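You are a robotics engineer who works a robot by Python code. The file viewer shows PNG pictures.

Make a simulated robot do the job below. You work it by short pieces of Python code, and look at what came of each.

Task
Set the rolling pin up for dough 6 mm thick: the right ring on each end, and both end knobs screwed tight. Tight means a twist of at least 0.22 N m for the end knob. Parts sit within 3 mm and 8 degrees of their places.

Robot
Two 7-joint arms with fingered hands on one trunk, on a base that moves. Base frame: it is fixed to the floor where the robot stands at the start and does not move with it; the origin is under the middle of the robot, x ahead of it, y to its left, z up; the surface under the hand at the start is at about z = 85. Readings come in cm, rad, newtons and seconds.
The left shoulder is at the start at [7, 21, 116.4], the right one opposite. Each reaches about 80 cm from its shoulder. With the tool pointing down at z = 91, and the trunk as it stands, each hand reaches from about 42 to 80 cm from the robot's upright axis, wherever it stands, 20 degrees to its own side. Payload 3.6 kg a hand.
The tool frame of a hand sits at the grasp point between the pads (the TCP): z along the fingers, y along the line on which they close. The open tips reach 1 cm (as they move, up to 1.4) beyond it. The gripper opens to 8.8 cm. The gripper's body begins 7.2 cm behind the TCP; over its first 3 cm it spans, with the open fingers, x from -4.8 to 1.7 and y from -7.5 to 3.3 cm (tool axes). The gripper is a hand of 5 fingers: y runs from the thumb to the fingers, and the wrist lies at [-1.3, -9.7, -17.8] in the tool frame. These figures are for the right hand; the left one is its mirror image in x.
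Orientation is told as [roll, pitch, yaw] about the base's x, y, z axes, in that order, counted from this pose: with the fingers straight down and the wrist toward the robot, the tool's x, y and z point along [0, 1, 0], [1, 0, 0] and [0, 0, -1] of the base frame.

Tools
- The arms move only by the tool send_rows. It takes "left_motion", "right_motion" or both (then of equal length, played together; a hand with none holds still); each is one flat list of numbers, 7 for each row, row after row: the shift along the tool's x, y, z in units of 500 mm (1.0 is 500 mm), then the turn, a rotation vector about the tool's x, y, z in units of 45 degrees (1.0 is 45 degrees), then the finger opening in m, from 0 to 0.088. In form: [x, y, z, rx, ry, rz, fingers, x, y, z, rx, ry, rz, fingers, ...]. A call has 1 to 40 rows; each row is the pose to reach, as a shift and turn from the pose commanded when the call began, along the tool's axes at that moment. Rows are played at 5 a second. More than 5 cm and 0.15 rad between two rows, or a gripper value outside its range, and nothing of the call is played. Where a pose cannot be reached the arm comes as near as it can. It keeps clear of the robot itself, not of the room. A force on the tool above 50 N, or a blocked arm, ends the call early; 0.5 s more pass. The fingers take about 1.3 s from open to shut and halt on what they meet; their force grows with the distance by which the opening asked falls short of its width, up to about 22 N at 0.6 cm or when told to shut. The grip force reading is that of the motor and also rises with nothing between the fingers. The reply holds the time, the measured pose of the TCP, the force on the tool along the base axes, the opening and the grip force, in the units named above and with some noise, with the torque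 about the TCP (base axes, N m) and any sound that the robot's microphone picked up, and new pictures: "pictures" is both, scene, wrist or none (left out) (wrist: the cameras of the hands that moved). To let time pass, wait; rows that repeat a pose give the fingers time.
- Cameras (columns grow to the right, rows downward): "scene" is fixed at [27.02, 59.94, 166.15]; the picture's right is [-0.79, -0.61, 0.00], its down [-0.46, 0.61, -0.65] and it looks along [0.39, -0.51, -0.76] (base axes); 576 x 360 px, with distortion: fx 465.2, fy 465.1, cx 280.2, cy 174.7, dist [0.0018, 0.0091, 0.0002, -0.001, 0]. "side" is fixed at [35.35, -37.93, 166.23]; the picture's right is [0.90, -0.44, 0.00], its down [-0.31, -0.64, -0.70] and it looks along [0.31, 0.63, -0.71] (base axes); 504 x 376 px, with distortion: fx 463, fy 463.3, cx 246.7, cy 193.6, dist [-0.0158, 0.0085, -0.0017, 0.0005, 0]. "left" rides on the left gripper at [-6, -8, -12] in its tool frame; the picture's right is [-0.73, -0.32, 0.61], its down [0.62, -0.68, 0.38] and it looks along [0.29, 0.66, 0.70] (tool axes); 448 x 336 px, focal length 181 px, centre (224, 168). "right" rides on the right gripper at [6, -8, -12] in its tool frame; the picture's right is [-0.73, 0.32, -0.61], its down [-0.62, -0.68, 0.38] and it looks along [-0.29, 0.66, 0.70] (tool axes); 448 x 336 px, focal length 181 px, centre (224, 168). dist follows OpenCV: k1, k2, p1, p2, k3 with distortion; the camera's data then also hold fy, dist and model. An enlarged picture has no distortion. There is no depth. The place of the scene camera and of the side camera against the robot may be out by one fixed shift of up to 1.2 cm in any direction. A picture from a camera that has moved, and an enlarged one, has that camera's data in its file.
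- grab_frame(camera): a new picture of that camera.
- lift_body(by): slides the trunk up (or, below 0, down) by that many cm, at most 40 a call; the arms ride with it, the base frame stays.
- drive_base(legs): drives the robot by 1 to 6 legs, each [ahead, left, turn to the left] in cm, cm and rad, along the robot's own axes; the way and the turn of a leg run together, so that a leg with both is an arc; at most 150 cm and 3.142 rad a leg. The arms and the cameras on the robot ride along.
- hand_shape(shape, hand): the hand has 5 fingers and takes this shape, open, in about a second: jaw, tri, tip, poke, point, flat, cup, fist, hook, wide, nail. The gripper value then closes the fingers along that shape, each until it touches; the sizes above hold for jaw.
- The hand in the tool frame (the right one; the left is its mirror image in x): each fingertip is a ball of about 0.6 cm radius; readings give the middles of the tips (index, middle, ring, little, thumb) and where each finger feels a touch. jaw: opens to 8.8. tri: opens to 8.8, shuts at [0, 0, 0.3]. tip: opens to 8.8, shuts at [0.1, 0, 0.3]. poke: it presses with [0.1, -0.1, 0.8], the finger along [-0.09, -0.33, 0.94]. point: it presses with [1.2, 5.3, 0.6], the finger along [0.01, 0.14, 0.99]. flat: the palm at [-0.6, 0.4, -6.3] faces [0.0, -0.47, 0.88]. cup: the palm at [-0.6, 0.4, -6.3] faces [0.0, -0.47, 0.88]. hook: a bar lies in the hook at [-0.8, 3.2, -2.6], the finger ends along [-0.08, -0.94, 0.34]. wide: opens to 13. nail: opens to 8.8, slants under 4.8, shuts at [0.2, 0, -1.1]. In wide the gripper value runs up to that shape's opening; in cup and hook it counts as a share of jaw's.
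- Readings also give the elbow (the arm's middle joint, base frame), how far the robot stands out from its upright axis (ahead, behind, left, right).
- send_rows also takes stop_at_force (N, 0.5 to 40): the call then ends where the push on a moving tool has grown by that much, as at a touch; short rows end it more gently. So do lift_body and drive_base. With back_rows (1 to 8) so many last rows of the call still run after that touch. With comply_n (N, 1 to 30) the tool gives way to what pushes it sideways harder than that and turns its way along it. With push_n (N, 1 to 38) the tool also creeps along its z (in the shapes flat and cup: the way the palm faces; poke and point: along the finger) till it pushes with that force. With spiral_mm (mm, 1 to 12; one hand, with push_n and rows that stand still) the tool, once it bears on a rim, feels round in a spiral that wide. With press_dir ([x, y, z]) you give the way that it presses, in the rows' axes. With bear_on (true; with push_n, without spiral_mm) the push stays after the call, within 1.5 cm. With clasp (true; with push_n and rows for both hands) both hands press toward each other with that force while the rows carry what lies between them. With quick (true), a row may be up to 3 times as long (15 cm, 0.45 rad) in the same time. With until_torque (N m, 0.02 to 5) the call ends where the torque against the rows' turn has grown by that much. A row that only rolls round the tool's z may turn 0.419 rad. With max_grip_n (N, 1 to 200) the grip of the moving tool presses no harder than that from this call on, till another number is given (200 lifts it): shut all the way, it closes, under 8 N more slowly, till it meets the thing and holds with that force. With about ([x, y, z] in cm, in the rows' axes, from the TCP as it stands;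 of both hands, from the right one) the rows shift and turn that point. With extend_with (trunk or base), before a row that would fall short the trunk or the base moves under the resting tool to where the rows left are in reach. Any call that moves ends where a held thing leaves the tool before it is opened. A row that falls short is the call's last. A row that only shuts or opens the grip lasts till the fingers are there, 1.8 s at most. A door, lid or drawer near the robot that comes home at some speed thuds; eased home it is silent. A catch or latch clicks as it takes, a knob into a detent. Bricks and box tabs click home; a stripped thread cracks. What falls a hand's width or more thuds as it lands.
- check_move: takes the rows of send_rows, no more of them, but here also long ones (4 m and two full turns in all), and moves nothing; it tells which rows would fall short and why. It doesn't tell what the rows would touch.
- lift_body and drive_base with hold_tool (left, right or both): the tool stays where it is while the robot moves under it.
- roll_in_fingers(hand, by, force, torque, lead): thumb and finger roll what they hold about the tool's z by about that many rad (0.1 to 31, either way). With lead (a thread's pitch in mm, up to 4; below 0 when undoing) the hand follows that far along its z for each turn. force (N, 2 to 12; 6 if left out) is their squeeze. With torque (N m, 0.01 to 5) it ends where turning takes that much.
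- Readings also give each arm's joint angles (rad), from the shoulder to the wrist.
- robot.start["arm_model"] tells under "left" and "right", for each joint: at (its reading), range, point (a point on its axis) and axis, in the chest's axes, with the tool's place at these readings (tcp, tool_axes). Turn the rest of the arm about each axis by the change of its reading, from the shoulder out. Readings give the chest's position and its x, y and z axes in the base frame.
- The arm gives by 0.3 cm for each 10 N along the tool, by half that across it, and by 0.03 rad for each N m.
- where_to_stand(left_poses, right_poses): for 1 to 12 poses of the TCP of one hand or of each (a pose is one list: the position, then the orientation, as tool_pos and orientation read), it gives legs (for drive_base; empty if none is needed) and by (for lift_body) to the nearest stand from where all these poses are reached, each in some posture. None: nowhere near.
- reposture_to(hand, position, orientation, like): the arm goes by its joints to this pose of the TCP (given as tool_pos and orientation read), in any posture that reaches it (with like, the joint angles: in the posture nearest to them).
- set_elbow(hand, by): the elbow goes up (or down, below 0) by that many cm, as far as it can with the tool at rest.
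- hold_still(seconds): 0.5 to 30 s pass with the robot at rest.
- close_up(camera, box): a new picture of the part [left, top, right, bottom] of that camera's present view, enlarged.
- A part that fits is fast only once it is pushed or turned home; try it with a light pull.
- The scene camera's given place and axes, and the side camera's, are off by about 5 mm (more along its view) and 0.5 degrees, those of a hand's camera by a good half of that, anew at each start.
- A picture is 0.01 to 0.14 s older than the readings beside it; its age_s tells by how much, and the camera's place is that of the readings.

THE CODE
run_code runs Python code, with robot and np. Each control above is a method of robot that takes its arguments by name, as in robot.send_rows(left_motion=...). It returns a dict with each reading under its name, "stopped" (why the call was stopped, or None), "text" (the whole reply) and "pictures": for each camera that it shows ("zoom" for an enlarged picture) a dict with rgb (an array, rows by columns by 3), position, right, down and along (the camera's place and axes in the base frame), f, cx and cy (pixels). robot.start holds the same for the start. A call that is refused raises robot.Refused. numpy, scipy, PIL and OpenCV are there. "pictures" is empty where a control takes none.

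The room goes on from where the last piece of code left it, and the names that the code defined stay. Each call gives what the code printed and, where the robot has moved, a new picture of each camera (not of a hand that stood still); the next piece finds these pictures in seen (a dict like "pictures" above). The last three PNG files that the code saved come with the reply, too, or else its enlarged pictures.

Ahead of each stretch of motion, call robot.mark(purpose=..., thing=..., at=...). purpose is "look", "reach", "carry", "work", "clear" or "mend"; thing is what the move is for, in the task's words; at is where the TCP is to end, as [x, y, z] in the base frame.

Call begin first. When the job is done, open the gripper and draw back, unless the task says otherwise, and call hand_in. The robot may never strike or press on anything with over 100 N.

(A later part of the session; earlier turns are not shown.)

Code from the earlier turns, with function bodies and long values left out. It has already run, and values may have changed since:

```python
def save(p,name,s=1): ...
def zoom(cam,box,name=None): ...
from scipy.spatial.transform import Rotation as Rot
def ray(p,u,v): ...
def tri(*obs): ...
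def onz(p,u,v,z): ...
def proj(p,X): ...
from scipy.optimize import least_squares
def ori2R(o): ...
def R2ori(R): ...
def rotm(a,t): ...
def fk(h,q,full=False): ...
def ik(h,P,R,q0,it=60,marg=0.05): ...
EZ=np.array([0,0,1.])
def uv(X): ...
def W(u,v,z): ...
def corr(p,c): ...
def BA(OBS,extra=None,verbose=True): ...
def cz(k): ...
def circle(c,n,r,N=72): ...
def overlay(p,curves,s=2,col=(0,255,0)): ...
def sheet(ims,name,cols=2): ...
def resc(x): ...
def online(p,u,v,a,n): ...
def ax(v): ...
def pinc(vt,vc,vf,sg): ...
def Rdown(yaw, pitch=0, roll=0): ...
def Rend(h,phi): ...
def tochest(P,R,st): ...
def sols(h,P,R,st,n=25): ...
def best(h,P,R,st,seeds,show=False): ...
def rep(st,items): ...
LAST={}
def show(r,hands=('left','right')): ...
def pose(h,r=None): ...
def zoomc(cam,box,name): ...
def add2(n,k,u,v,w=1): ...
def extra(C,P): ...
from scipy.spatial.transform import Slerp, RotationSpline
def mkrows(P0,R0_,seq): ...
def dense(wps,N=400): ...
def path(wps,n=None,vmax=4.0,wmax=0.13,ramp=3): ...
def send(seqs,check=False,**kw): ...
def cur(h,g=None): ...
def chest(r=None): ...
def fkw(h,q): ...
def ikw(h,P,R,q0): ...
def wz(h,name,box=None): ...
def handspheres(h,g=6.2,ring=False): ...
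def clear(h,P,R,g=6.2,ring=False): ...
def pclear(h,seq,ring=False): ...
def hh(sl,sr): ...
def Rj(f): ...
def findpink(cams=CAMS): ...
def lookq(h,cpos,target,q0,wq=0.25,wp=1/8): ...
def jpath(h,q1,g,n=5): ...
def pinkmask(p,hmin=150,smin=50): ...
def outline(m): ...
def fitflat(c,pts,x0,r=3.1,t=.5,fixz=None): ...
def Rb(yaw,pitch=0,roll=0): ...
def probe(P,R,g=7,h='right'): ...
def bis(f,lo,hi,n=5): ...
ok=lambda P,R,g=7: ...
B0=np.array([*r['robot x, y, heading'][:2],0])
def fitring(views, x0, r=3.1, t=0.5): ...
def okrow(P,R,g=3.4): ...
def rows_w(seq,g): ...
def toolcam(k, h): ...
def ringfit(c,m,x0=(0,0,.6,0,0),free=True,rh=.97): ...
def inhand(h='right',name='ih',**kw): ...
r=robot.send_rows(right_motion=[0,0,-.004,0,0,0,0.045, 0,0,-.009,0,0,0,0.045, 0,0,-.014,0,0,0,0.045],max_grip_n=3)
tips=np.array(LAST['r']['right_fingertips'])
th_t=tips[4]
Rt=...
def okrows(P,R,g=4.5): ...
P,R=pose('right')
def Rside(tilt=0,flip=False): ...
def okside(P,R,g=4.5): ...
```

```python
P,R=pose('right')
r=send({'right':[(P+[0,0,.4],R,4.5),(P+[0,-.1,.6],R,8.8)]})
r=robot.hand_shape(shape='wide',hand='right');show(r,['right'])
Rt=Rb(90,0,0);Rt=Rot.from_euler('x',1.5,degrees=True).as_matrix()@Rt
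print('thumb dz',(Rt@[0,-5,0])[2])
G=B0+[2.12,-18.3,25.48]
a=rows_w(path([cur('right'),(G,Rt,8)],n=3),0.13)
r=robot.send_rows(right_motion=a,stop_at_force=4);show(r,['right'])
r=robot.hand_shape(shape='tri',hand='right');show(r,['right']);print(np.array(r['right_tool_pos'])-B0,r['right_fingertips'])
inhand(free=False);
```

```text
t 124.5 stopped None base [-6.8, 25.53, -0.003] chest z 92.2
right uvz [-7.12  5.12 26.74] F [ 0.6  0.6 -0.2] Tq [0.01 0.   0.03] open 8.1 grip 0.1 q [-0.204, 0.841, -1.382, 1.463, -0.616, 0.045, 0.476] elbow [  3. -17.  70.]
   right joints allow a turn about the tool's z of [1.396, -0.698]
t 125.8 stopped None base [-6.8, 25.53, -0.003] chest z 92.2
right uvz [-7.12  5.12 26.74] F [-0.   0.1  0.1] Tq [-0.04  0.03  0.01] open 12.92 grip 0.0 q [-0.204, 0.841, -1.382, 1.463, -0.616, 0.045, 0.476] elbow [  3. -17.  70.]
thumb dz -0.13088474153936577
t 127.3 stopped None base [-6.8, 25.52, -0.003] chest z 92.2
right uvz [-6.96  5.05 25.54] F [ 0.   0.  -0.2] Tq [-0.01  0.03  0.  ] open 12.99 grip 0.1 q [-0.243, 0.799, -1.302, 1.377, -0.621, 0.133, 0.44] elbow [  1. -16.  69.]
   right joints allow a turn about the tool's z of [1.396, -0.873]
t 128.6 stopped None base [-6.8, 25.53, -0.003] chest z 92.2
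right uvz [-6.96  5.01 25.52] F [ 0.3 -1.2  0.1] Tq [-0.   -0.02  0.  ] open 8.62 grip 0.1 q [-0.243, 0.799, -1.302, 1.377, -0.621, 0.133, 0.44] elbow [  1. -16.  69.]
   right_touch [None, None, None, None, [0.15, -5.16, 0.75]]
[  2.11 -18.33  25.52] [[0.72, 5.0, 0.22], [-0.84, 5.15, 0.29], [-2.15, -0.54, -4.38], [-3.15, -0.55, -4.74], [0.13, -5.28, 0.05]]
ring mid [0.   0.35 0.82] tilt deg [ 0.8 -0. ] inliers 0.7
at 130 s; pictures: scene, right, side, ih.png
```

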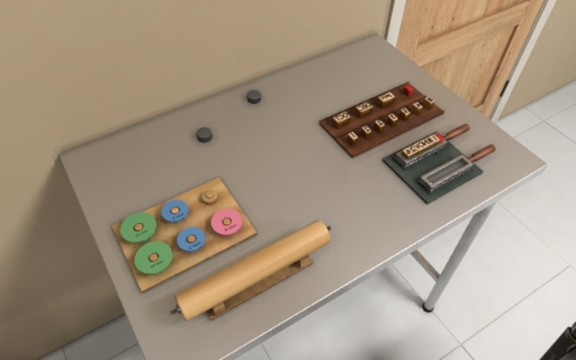

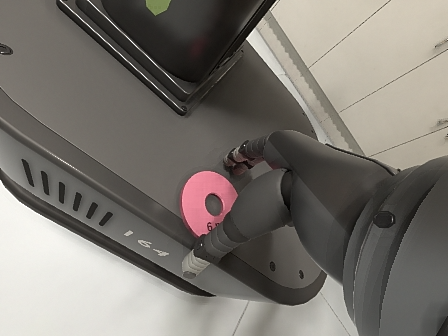

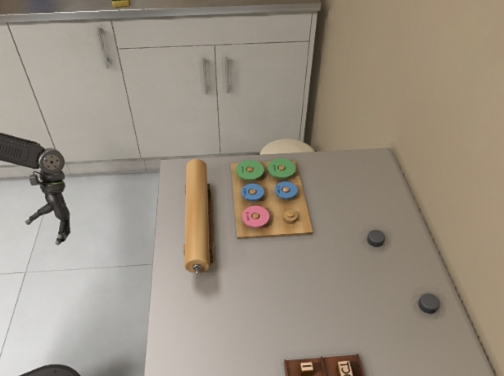

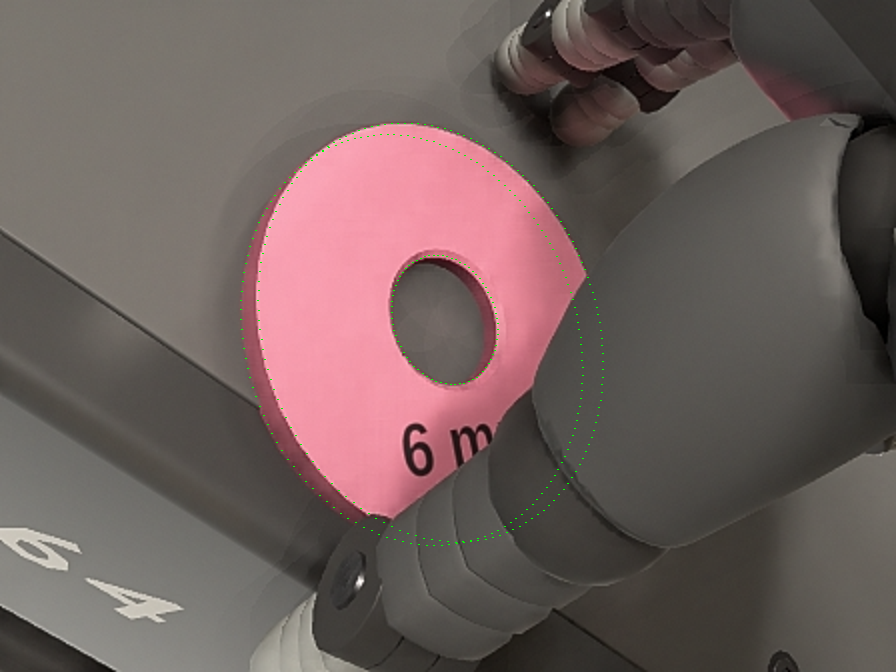

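```python
P,R=pose('right')
def rel(h,ds,g):  # shifts in base axes from the commanded pose
    P,R=pose(h);o=[]
    for d in ds: o+=list(R.T@np.array(d,float)/50)+[0,0,0,g/100]
    return [float(x) for x in o]
a=rel('right',[[0,-2.4*f,0] for f in(.15,.4,.7,.92,1)],8.8)
print(robot.check_move(right_motion=a)['text'].split('\n')[0])
r=robot.send_rows(right_motion=a,stop_at_force=4);show(r,['right']);print(np.array(r['right_tool_pos'])-B0,r['right_fingertips'])
x=inhand(free=False,x0=(0,1.3,.7,0,0));P,R=pose('right');print('ring',P+R@x[:3]-B0)
```

```text
every row is in reach
t 133.5 stopped None base [-6.8, 25.53, -0.003] chest z 92.2
right uvz [-6.22  2.88 25.5 ] F [-0.3  1.1  2.5] Tq [ 0.02  0.02 -0.01] open 8.39 grip 0.2 q [-0.283, 0.824, -1.234, 1.349, -0.611, 0.201, 0.401] elbow [  1. -17.  70.]
   right_touch [None, [-1.08, 5.22, 1.0], None, None, [-0.01, -5.02, 0.67]]
   right joints allow a turn about the tool's z of [1.047, -1.222]
[  2.03 -20.58  25.5 ] [[0.72, 5.0, 0.22], [-0.6, 5.06, 0.35], [-2.09, -0.6, -4.64], [-3.11, -0.75, -5.26], [-0.04, -5.0, 0.09]]
ring mid [-0.16  1.85  0.76] tilt deg [0. 0.] inliers 0.58
ring [  2.196 -18.716  24.782]
at 134 s; pictures: scene, right, side, ih.png
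```

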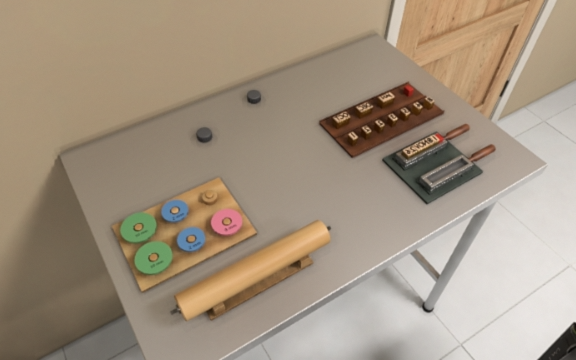

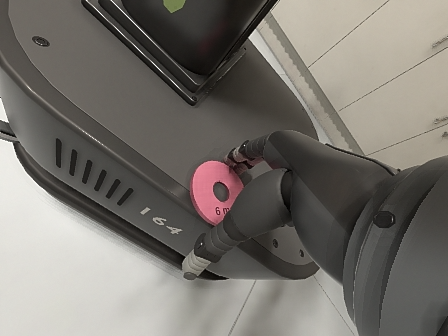

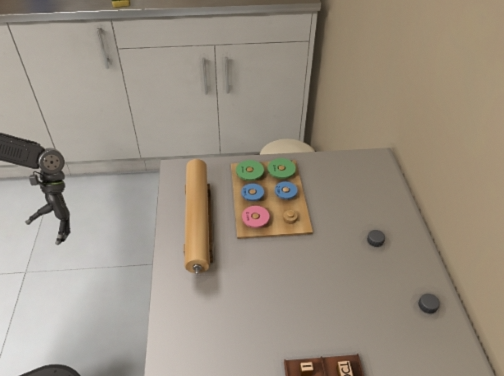

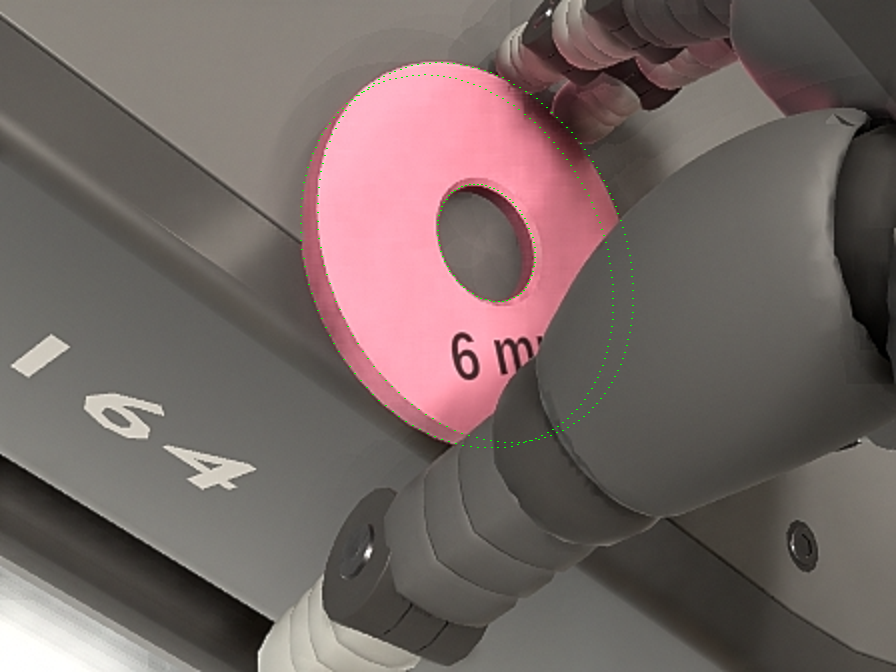

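```python
fs=(.06,.18,.34,.5,.66,.82,.94,1)
a=rel('right',[[0,-5.6*f,0.08] for f in fs],8.8)
print(robot.check_move(right_motion=a)['text'].split('\n')[0])
r=robot.send_rows(right_motion=a,stop_at_force=5);show(r,['right']);print(np.array(r['right_tool_pos'])-B0,r['right_fingertips'])
x=inhand(free=False,x0=(0,1.7,.7,0,0));P,R=pose('right');X=P+R@x[:3];print('ring',X-B0)
c=cz('ih');print('on plane',onz(c,*proj(c,X)[0],24.9)-B0)
p=zoomc('left',[300,70,390,135],'l_drop4');save(p,'a.png',2)
```

```text
every row is in reach
t 139.7 stopped None base [-6.8, 25.53, -0.003] chest z 92.2
right uvz [-4.2  -2.41 25.59] F [-0.4  0.8  0.5] Tq [-0.02 -0.02  0.  ] open 8.03 grip 0.1 q [-0.347, 0.876, -1.11, 1.269, -0.564, 0.36, 0.312] elbow [  1. -19.  71.]
   right joints allow a turn about the tool's z of [0.873, -1.047]
[  2.   -26.25  25.59] [[0.72, 5.0, 0.22], [-0.74, 4.99, 0.31], [-2.09, -0.6, -4.64], [-3.11, -0.75, -5.26], [0.1, -4.96, 0.12]]
ring mid [0.1  1.82 0.88] tilt deg [ 0.  -0.5] inliers 0.71
ring [  1.905 -24.41   24.749]
on plane [  1.836 -24.53   24.9  ]
at 141 s; pictures: scene, right, side, ih.png, a.png
```

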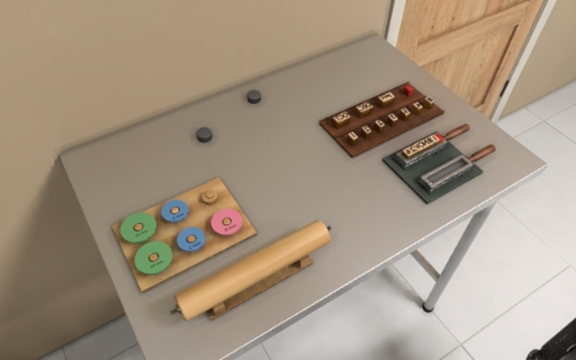

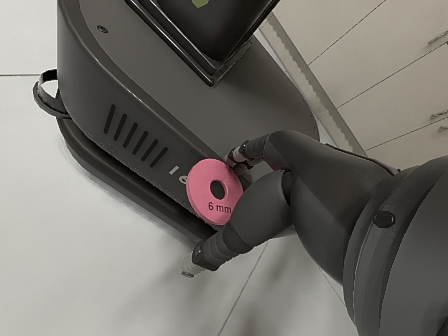

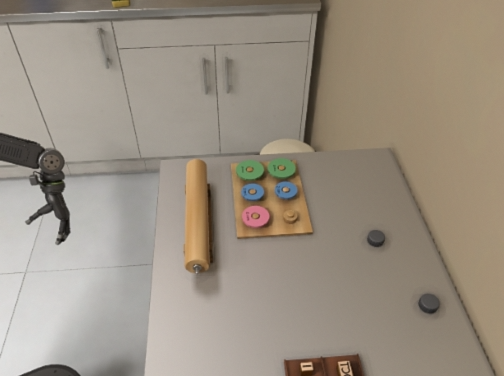

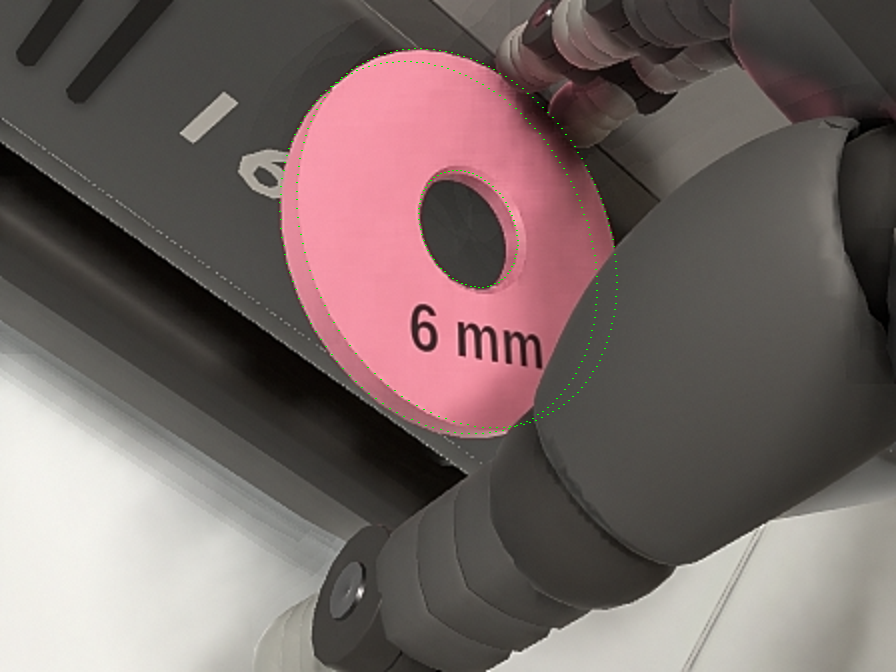

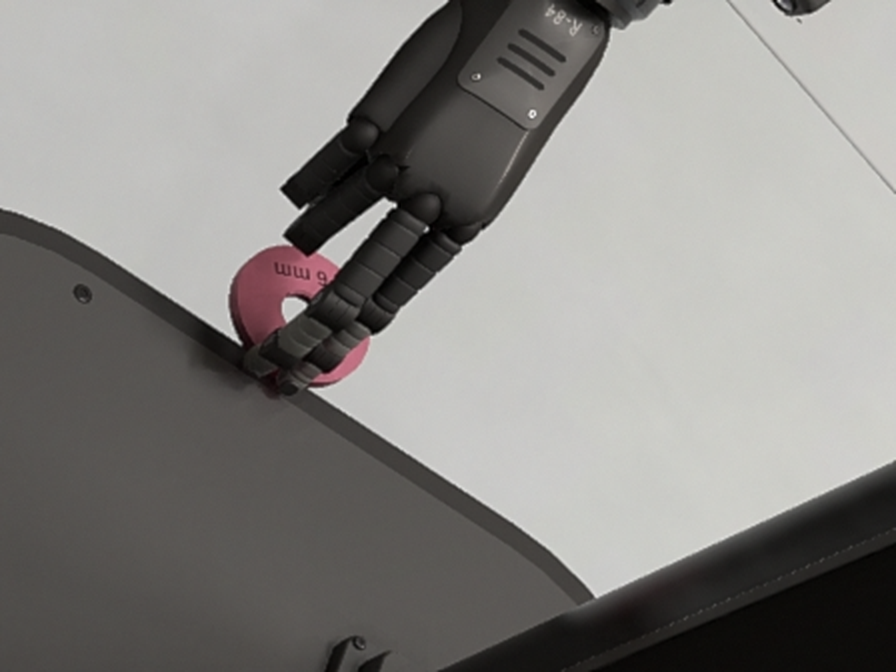

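```python
tips=np.array(LAST['r']['right_fingertips']);Rs=Rside(0.45)
def oks(P,R): return okside(P,R,8.8).startswith('every')
print('index tip centre limit',bis(lambda y:oks(B0+[1.9,-y,22.5]-Rs@tips[1],Rs),26.5,29,5))
for zc in(80,76,72):
    p=np.array([1.9-.4,-27.8,24.9-zc]);o=[]
    for seed in([-0.35,0.9,-1.1,1.3,-0.56,0.5,0.3],[0.3,1.2,-1.8,1.3,-.5,.9,0],[-0.5,1.2,-.8,1.3,-1,.9,.3]):
        q,e=ik('right',p,Rside(0),seed);print(zc,np.round(q,2),round(e,4),fk('right',q,True)[2][3]+[0,0,zc])
```

```text
index tip centre limit (26.96875, 27.046875)
80 [-0.82  0.75 -0.23  1.24 -1.04  1.04 -2.72] 0.0001 [ -8.032 -41.601  62.373]
80 [-0.64  0.98 -0.74  1.24 -0.54  0.85 -2.95] 0.0004 [ -2.714 -45.474  63.713]
80 [-0.83  0.73 -0.19  1.24 -1.08  1.06 -2.71] 0.0001 [ -8.375 -41.206  62.209]
76 [-1.    0.83 -0.13  1.45 -1.02  0.98 -2.65] 0.0 [ -9.357 -43.427  62.149]
76 [-0.8   1.11 -0.65  1.45 -0.48  0.77 -2.95] 0.0 [ -2.606 -47.72   63.636]
76 [-0.97  0.93 -0.27  1.45 -0.86  0.9  -2.73] 0.0002 [ -7.29  -45.181  62.866]
72 [-1.1   1.14 -0.33  1.63 -0.59  0.75 -2.86] 0.0002 [ -4.244 -48.553  63.35 ]
72 [-1.04  1.2  -0.46  1.63 -0.45  0.71 -2.95] 0.0 [ -2.497 -49.231  63.497]
72 [-1.07  1.17 -0.4   1.63 -0.52  0.73 -2.91] 0.0 [ -3.307 -48.937  63.444]
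at 145 s; pictures: scene, side
```

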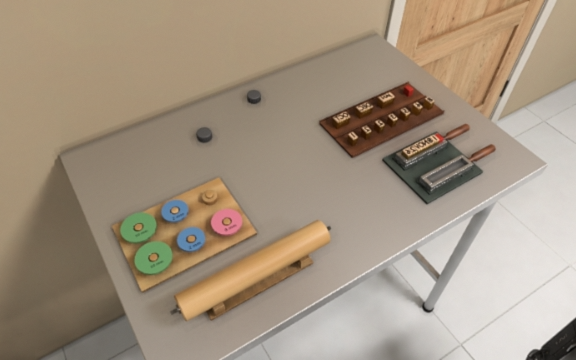

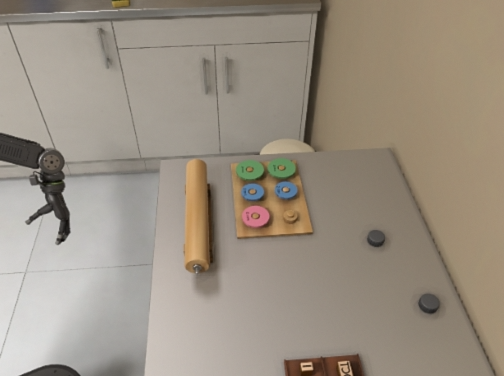

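```python
a=rel('right',[[0,-.25,0],[0,-.5,0],[0,-.62,0],[0,-.62,0],[0,-.4,.5],[0,-.3,1.5],[0,-.5,3],[0,-1,4]],8.8)
r=robot.send_rows(right_motion=a);show(r,['right']);print(np.array(r['right_tool_pos'])-B0)
p=zoomc('right',[130,140,240,240],'r9');c=cz('r9')
x,sd=fitring([(c,outline(pinkmask(p,150,70))[::4])],B0+[1.9,-25.1,25.1]);print(x-B0,sd);RING=x-B0
overlay(c,[circle(x,EZ,3.1,150)]).save('a.png')
def Rside2(yaw,tilt=0): return Rot.from_euler('z',yaw,degrees=True).as_matrix()@Rside(tilt)
for yaw in(-30,-15,0,15,30):
    p=np.array([1.9-.4,-27.6,24.9-79]);q,e=ik('right',p,Rside2(yaw),[-0.8,0.8,-0.3,1.24,-1,1,-2.7]);print(yaw,np.round(q,2),round(e,4),fk('right',q,True)[2][3]+[0,0,79])
```

```text
t 149.3 stopped None base [-6.8, 25.53, -0.003] chest z 92.2
right uvz [-3.79 -3.27 29.43] F [-0.1 -1.1  0.5] Tq [0.01 0.01 0.01] open 8.03 grip 0.2 q [-0.4, 1.021, -1.107, 1.477, -0.545, 0.286, 0.339] elbow [  2. -21.  75.]
   right joints allow a turn about the tool's z of [2.094, -2.967]
[  2.07 -27.2   29.43]
[  1.939 -25.102  25.204] 0.019759496695519435
-30 [-1.02  0.59 -0.09  1.27 -0.68  0.91 -2.79] 0.0001 [-13.549 -37.971  63.076]
-15 [-0.95  0.71 -0.16  1.28 -0.83  0.95 -2.76] 0.0007 [-10.798 -40.651  62.883]
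0 [-0.85  0.81 -0.27  1.3  -0.98  0.98 -2.72] 0.0 [ -7.791 -42.764  62.607]
15 [-0.73  0.89 -0.39  1.34 -1.13  1.03 -2.68] 0.0001 [ -4.718 -44.255  62.223]
30 [-0.59  0.94 -0.53  1.38 -1.31  1.09 -2.63] 0.0 [ -1.801 -45.056  61.628]
at 150 s; pictures: scene, right, side, a.png
```

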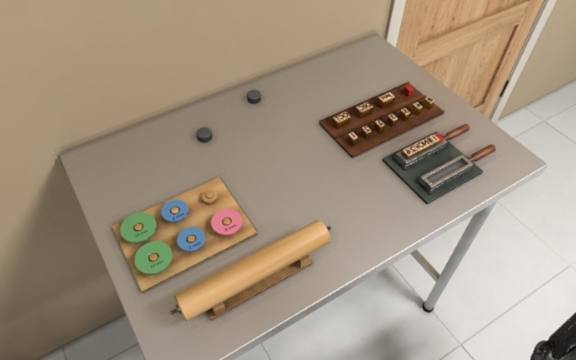

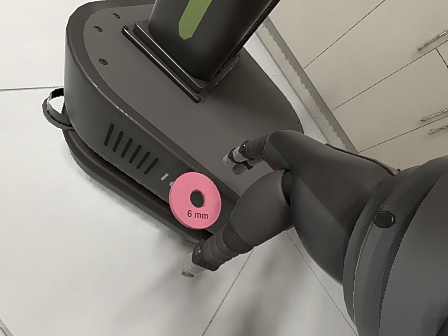

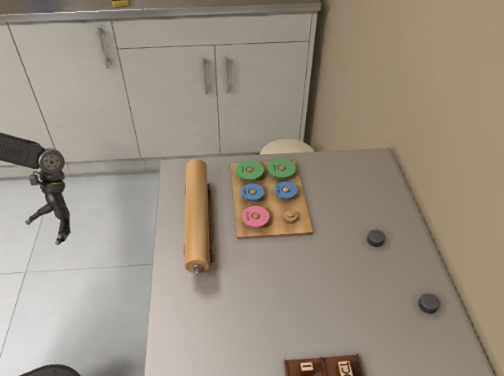

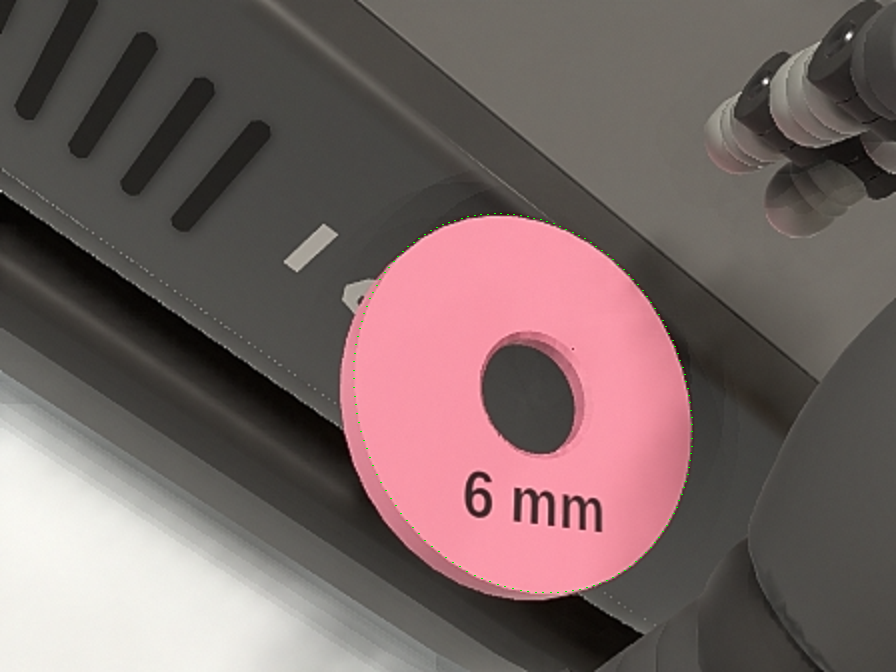

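```python
RS=Rside(0)
qt,e=ikw('right',B0+[1.5,-32.5,38],RS,[-0.85,0.85,-0.27,1.3,-0.95,0.98,-2.72]);print(qt,e)
wp=jpath('right',qt,2.6,n=6);wp[0]=(*wp[0][:2],8.0)
wp[-1]=(B0+[1.94,-32.5,38],RS,2.6)
for P,R,g in wp: print(P-B0,R[:,2],R[:,1])
sr=path(wp)
low=[min((P+s[:3]@R.T)[2]-s[3] for s in handspheres('right',g)) for P,R,g in sr];print(len(sr),np.round(low,1))
t=send({'right':sr},check=True)['text'];print(t)
```

```text
[-0.792  0.837 -0.258  1.13  -0.917  1.118 -2.814] 0.0002954598284993906
[  2.07 -27.2   29.43] [ 0.002  0.022 -1.   ] [0.002 1.    0.022]
[  4.745 -27.767  29.37 ] [ 0.329  0.146 -0.933] [-0.404  0.915  0.001]
[  6.712 -28.235  30.154] [ 0.553  0.355 -0.753] [-0.691  0.701 -0.177]
[  7.503 -28.749  31.669] [ 0.622  0.595 -0.509] [-0.782  0.433 -0.448]
[  6.87  -29.517  33.661] [ 0.524  0.809 -0.266] [-0.662  0.19  -0.725]
[  4.827 -30.729  35.841] [ 0.295  0.952 -0.083] [-0.373  0.035 -0.927]
[  1.94 -32.5   38.  ] [ 0.  1. -0.] [ 0. -0. -1.]
27 [28.3 28.2 28.2 28.3 28.2 28.2 28.2 28.3 28.4 28.5 28.7 29.  29.2 29.5 29.9 30.3 30.7 31.1 31.5 31.6 31.8 32.1 32.5 32.9 33.3 33.7 33.8]
every row is in reach
right fingertips at the last pose, as now bent (base frame): [[-4.0, -6.9, 33.1], [-5.4, -6.8, 33.1], [-6.8, -11.7, 38.7], [-7.8, -12.3, 38.8], [-4.7, -7.0, 43.1]]
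at 152 s; pictures: scene, side
```

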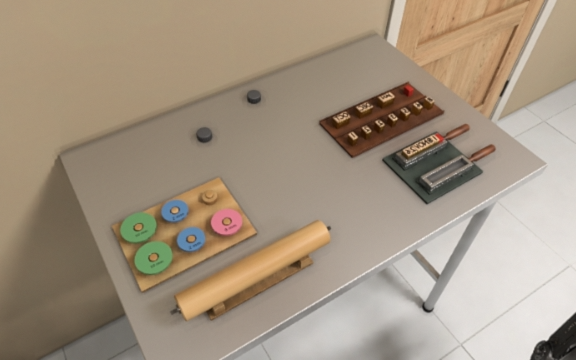

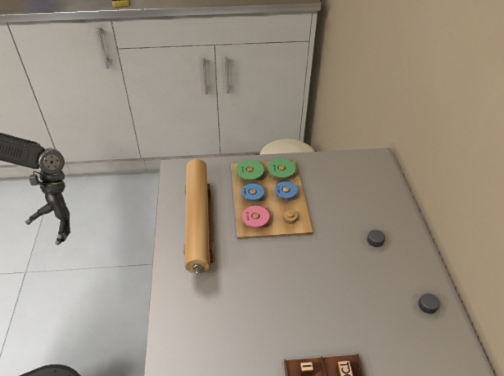

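```python
r=send({'right':sr});print(np.array(r['right_tool_pos'])-B0,np.degrees(Rot.from_matrix(RS.T@pose('right')[1]).as_rotvec()))
if not r['stopped']:
    r=robot.lift_body(by=float(24.95-r['right_tool_pos'][2]));show(r);print(np.array(r['right_tool_pos'])-B0,r['right_fingertips'])
p=zoomc('right',[120,130,270,270],'r10');save(p,'a.png',2)
p=zoomc('left',[300,50,400,125],'l_drop5');save(p,'b.png',2)
```

```text
t 160.3 stopped None base [-6.8, 25.53, -0.003] chest z 92.2
right uvz [-1.94 -8.27 38.02] F [ 0.4 -0.2 -0.2] Tq [ 0.01  0.01 -0.03] open 2.49 grip 0.1 q [-0.784, 0.833, -0.25, 1.124, -0.927, 1.129, -2.808] elbow [ -5. -21.  75.]
   right joints allow a turn about the tool's z of [0.873, -0.175]
[  1.99 -32.53  38.02] [ 0.156 -0.092  0.034]
t 162.7 stopped None base [-6.79, 25.53, -0.003] chest z 79.54
left uvz [-3.8  65.95 52.36] F [ 0.1 -0.4  0.4] Tq [0.02 0.02 0.  ] open 7.91 grip 0.1 q [-0.117, 1.726, -0.391, 1.868, 2.201, -1.246, -0.37] elbow [-24.  73.  83.]
right uvz [-1.88 -8.28 25.05] F [ 0.1 -0.3  0. ] Tq [-0.02 -0.01 -0.02] open 2.49 grip 0.1 q [-0.778, 0.82, -0.236, 1.115, -0.948, 1.141, -2.801] elbow [ -5. -21.  63.]
[  2.04 -32.56  25.05] [[0.75, 1.84, 0.38], [-0.7, 1.86, 0.38], [-2.09, -0.6, -4.64], [-3.11, -0.75, -5.26], [0.03, -1.98, 0.3]]
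at 164 s; pictures: scene, right, left, side, a.png, b.png
```

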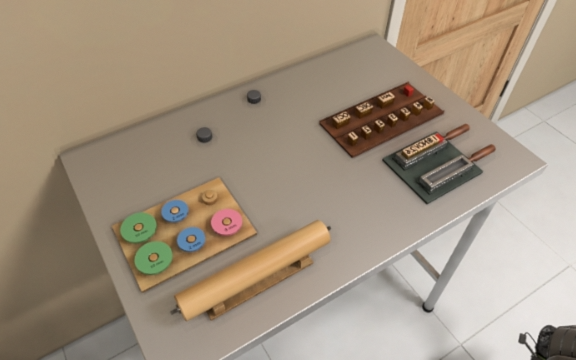

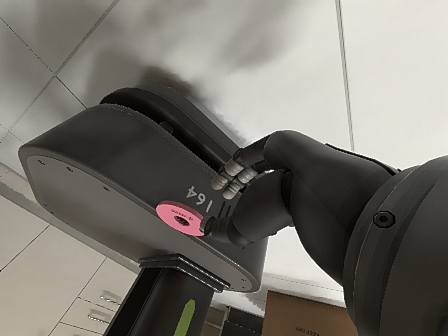

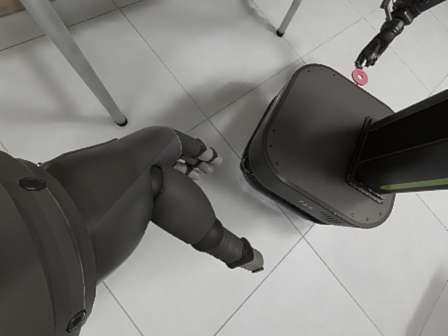

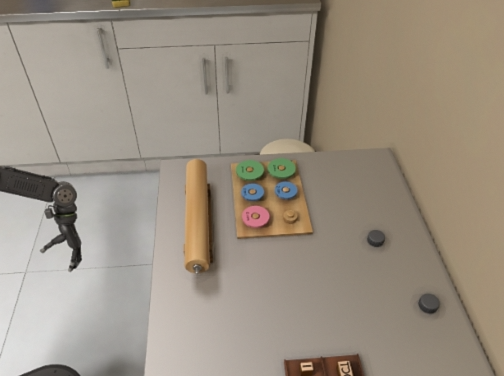

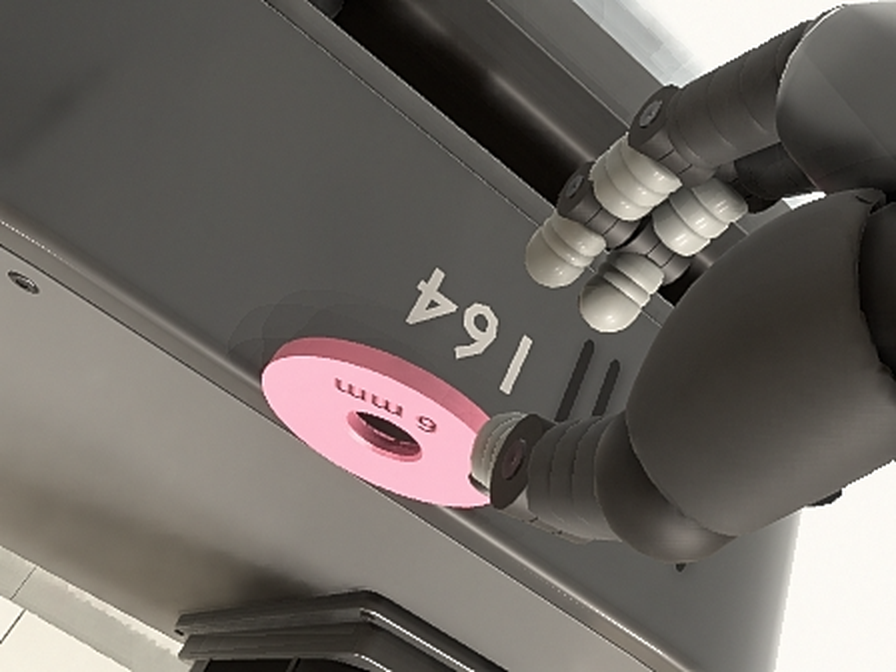

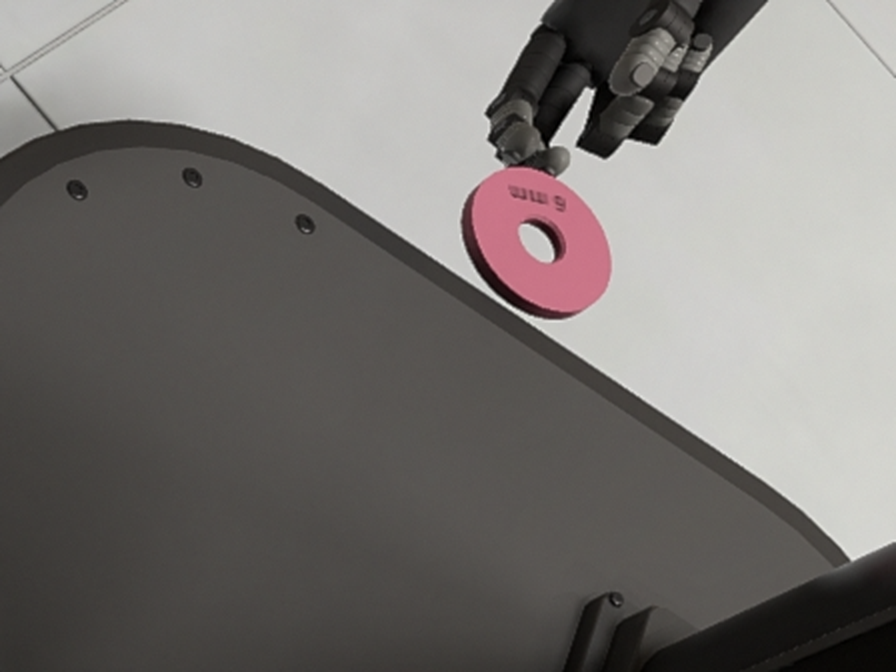

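```python
c=cz('r10');print('hole top centre',onz(c,385/2-.25,436/2-.25,25.15)-B0, tri((c,385/2-.25,436/2-.25),(cz('l_drop5'),543/2-.25,240/2-.25))[0]-B0)
G=B0+[1.96,-27.52,25.0]
sr=path([cur('right',2.6),(G,RS,2.6)],vmax=1.2)
t=send({'right':sr},check=True)['text'];print(t)
if t.startswith('every'):
    r=send({'right':sr},stop_at_force=3);print(np.array(r['right_tool_pos'])-B0)
p=zoomc('right',[150,150,270,270],'r11');save(p,'a.png',2)
```

```text
hole top centre [  1.865 -26.03   25.15 ] [  1.817 -25.434  24.807]
right hand would fall short: row 6, 7 (row 6: the arm would meet the robot's body; short by 0.3 cm and 0.0 rad; no clear posture reaches the last pose from here; it does with the base 10.0 cm ahead and 0.0 to the left; it does with the tool turned by [-0.524, 0.0, 0.0] rad about the base axes; with extend_with the robot looks for a place from which the rows are in reach)
right fingertips at the last pose, as now bent (base frame): [[-4.2, -1.7, 23.1], [-5.6, -1.7, 23.1], [-6.9, -6.7, 25.6], [-7.9, -7.3, 25.7], [-4.9, -1.8, 27.0]]
at 167 s; pictures: scene, side, a.png
```

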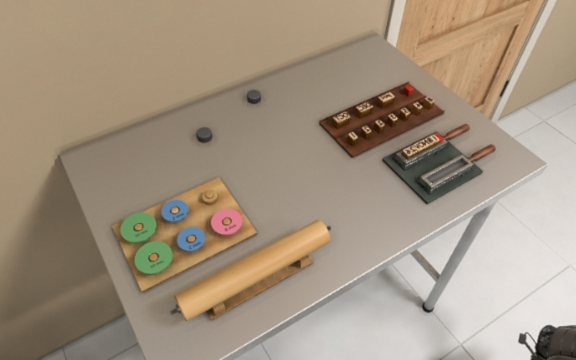

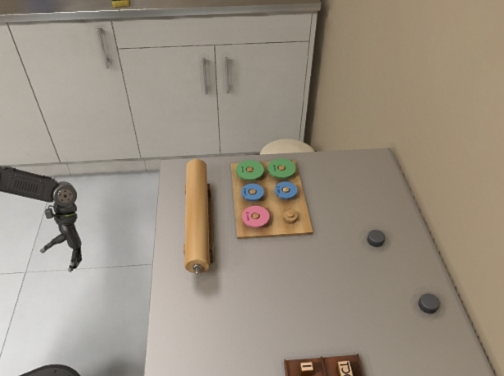

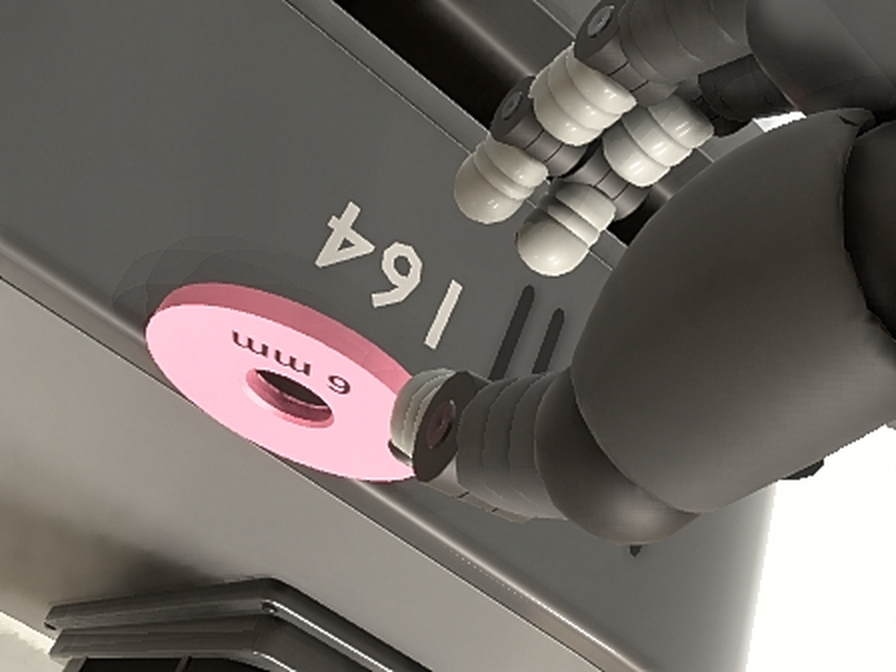

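```python
G=B0+[1.92,-27.78,25.0]
sr=path([cur('right',2.6),(G,RS,2.6)],vmax=1.2)
t=send({'right':sr},check=True)['text'];print(t.split('\n')[0])
if t.startswith('every'):
    r=send({'right':sr},stop_at_force=3);print(np.array(r['right_tool_pos'])-B0)
p=zoomc('right',[150,150,270,270],'r11');save(p,'a.png',2)
```

```text
right hand would fall short: row 7 (row 7: the arm would meet the robot's body; short by 0.4 cm and 0.0 rad; no clear posture reaches the last pose from here; it does with the base 10.0 cm ahead and 0.0 to the left; it does with the tool turned by [-0.262, 0.0, 0.0] rad about the base axes; with extend_with the robot looks for a place from which the rows are in reach)
at 170 s; pictures: scene, side, a.png
```

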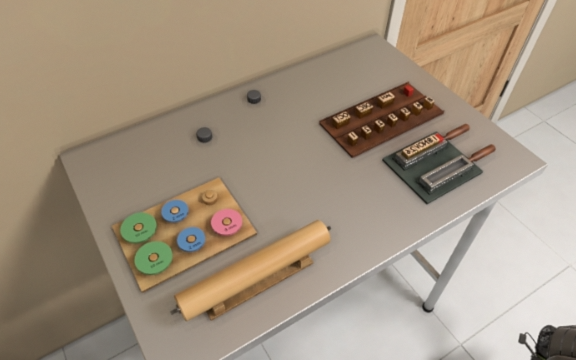

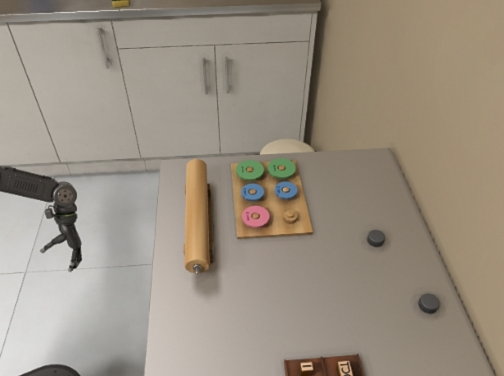

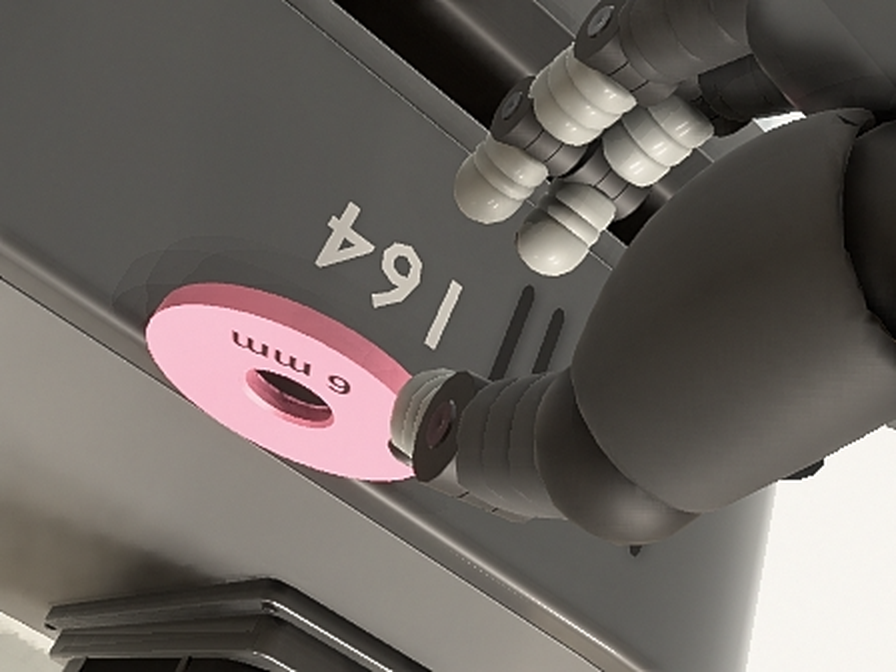

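```python
for y in(27.85,27.95,28.05,28.15,28.3):
    G=B0+[1.92,-y,25.0];sr=path([cur('right',2.6),(G,RS,2.6)],vmax=1.0)
    print(y,send({'right':sr},check=True)['text'][:110])
```

```text
27.85 right hand would fall short: row 8 (row 8: the arm would meet the robot's body; short by 0.3 cm and 0.0 rad; n
27.95 every row is in reach
right fingertips at the last pose, as now bent (base frame): [[-4.2, -2.1, 23.1], [-5.6,
28.05 every row is in reach
right fingertips at the last pose, as now bent (base frame): [[-4.2, -2.2, 23.1], [-5.6,
28.15 every row is in reach
right fingertips at the last pose, as now bent (base frame): [[-4.2, -2.3, 23.1], [-5.6,
28.3 every row is in reach
right fingertips at the last pose, as now bent (base frame): [[-4.2, -2.5, 23.1], [-5.6,
at 174 s; pictures: scene, side
```

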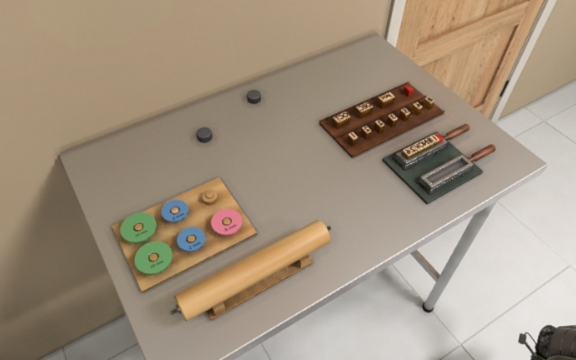

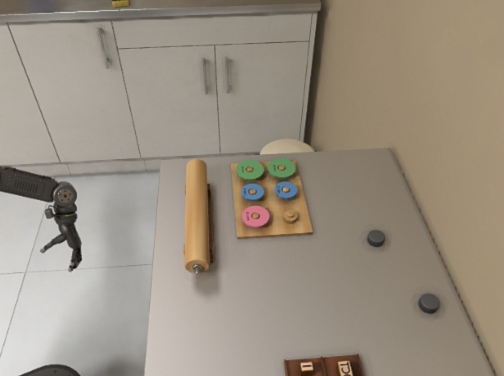

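```python
G=B0+[1.92,-27.95,25.0];sr=path([cur('right',2.6),(G,RS,2.6)],vmax=1.0)
r=send({'right':sr},stop_at_force=3);print(np.array(r['right_tool_pos'])-B0,r['right_fingertips'])
p=zoomc('right',[150,150,270,270],'r11');save(p,'a.png',2)
p=zoomc('left',[335,50,395,95],'l_drop5');save(p,'b.png',2)
c=toolcam('r11','right');m=pinkmask(c,150,40)
```

```text
t 178.4 stopped None base [-6.8, 25.53, -0.003] chest z 79.54
right uvz [-3.59 -4.36 25.03] F [-0.3  0.6  0.3] Tq [-0.02  0.02  0.  ] open 2.49 grip 0.0 q [-0.836, 0.801, -0.257, 1.272, -0.984, 1.007, -2.735] elbow [ -7. -21.  63.]
   right joints allow a turn about the tool's z of [1.047, -0.175]
[  1.87 -28.29  25.03] [[0.75, 1.84, 0.38], [-0.7, 1.86, 0.38], [-2.09, -0.6, -4.64], [-3.11, -0.75, -5.26], [0.03, -1.98, 0.3]]
at 180 s; pictures: scene, right, side, a.png, b.png
```

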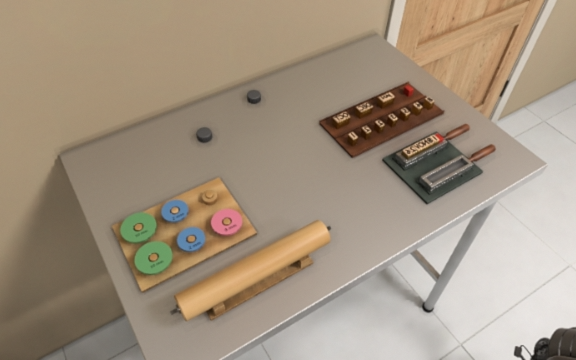

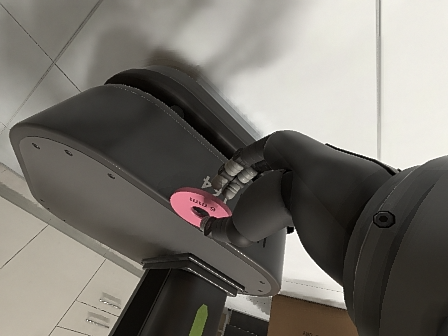

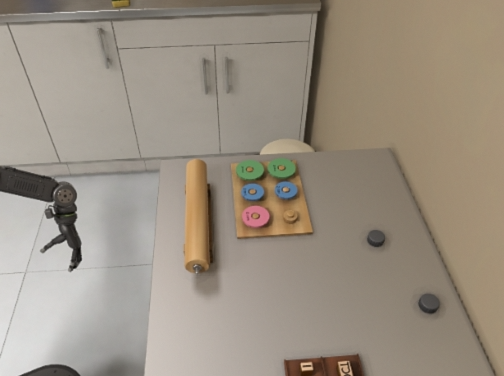

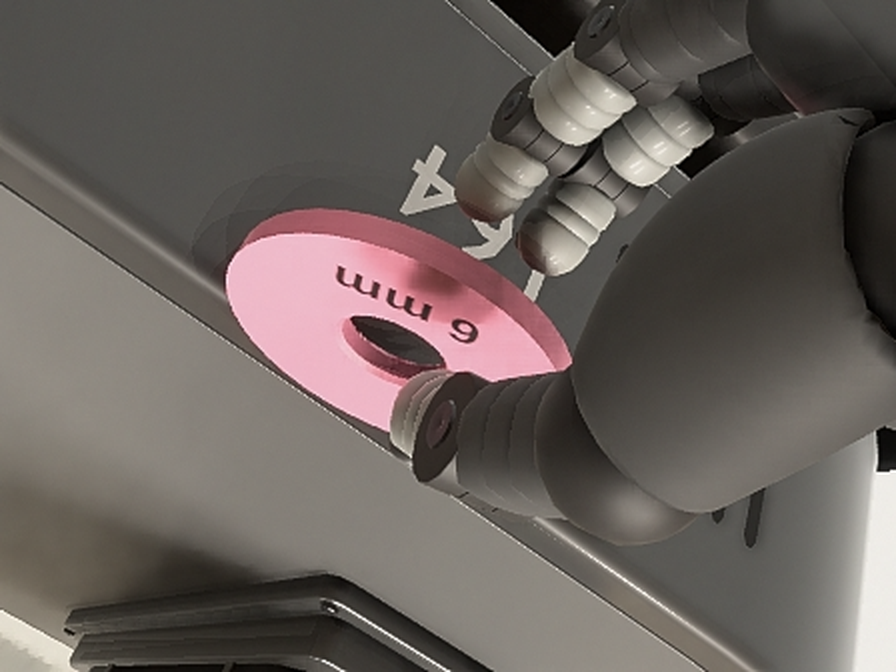

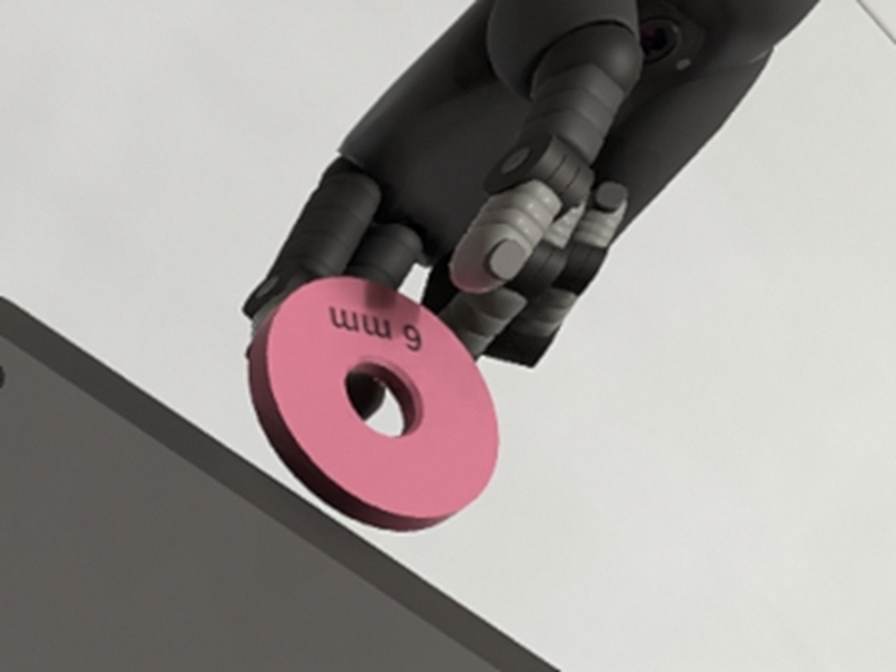

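```python
c=toolcam('r11','right');tips=np.array(LAST['r']['right_fingertips'])
print('tips proj',proj(c,tips[[0,1,4]])*2+.5)
cv=[circle(t,t-c['position'],rr,50) for t,rr in zip(tips[[0,1,4]],(.6,.6,.7))]
# ring lying in the tool's x-z plane
pts=np.array([(226,285),(240,248),(280,232),(340,237),(400,258),(470,295),(520,333),(245,325),(300,377),(360,417)])/2-.25
hole=np.array([(342,328),(355,316),(385,317),(420,332),(444,355),(360,355),(392,372)])/2-.25
def f(x):
    g=lambda P:np.array([np.hypot(*(lambda X:(X[0]-x[0],X[2]-x[2]))(o+d*(x[1]-o[1])/d[1])) for o,d in[ray(c,*p) for p in P]])
    return np.r_[g(pts)-3.1,(g(hole)-1.05)*.5]
s=least_squares(f,[0,-.1,3]);print('ring top centre in tool',s.x,np.round(s.fun,2))
overlay(c,cv+[circle(s.x,[0,1,0],3.1,150)],3).save('a.png')
cl=cz('l_drop5');X=onz(cl,384/2-.25,397/2-.25,25.15)
for h in(1.7,1.86,2.0): print(h,onz(cl,481/2-.25,263/2-.25,25.15+h)-X)
```

```text
tips proj [[478.413 191.364]
 [543.425 242.608]
 [423.98  424.258]]
ring top centre in tool [-0.277  0.309  3.561] [ 0.04  0.04  0.07  0.02 -0.08 -0.09 -0.02 -0.02 -0.08  0.13 -0.09 -0.04  0.01  0.06  0.06 -0.13 -0.13]
1.7 [ 0.087 -2.504  1.7  ]
1.86 [ 0.195 -2.238  1.86 ]
2.0 [ 0.291 -2.005  2.   ]
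at 180 s; pictures: a.png
```

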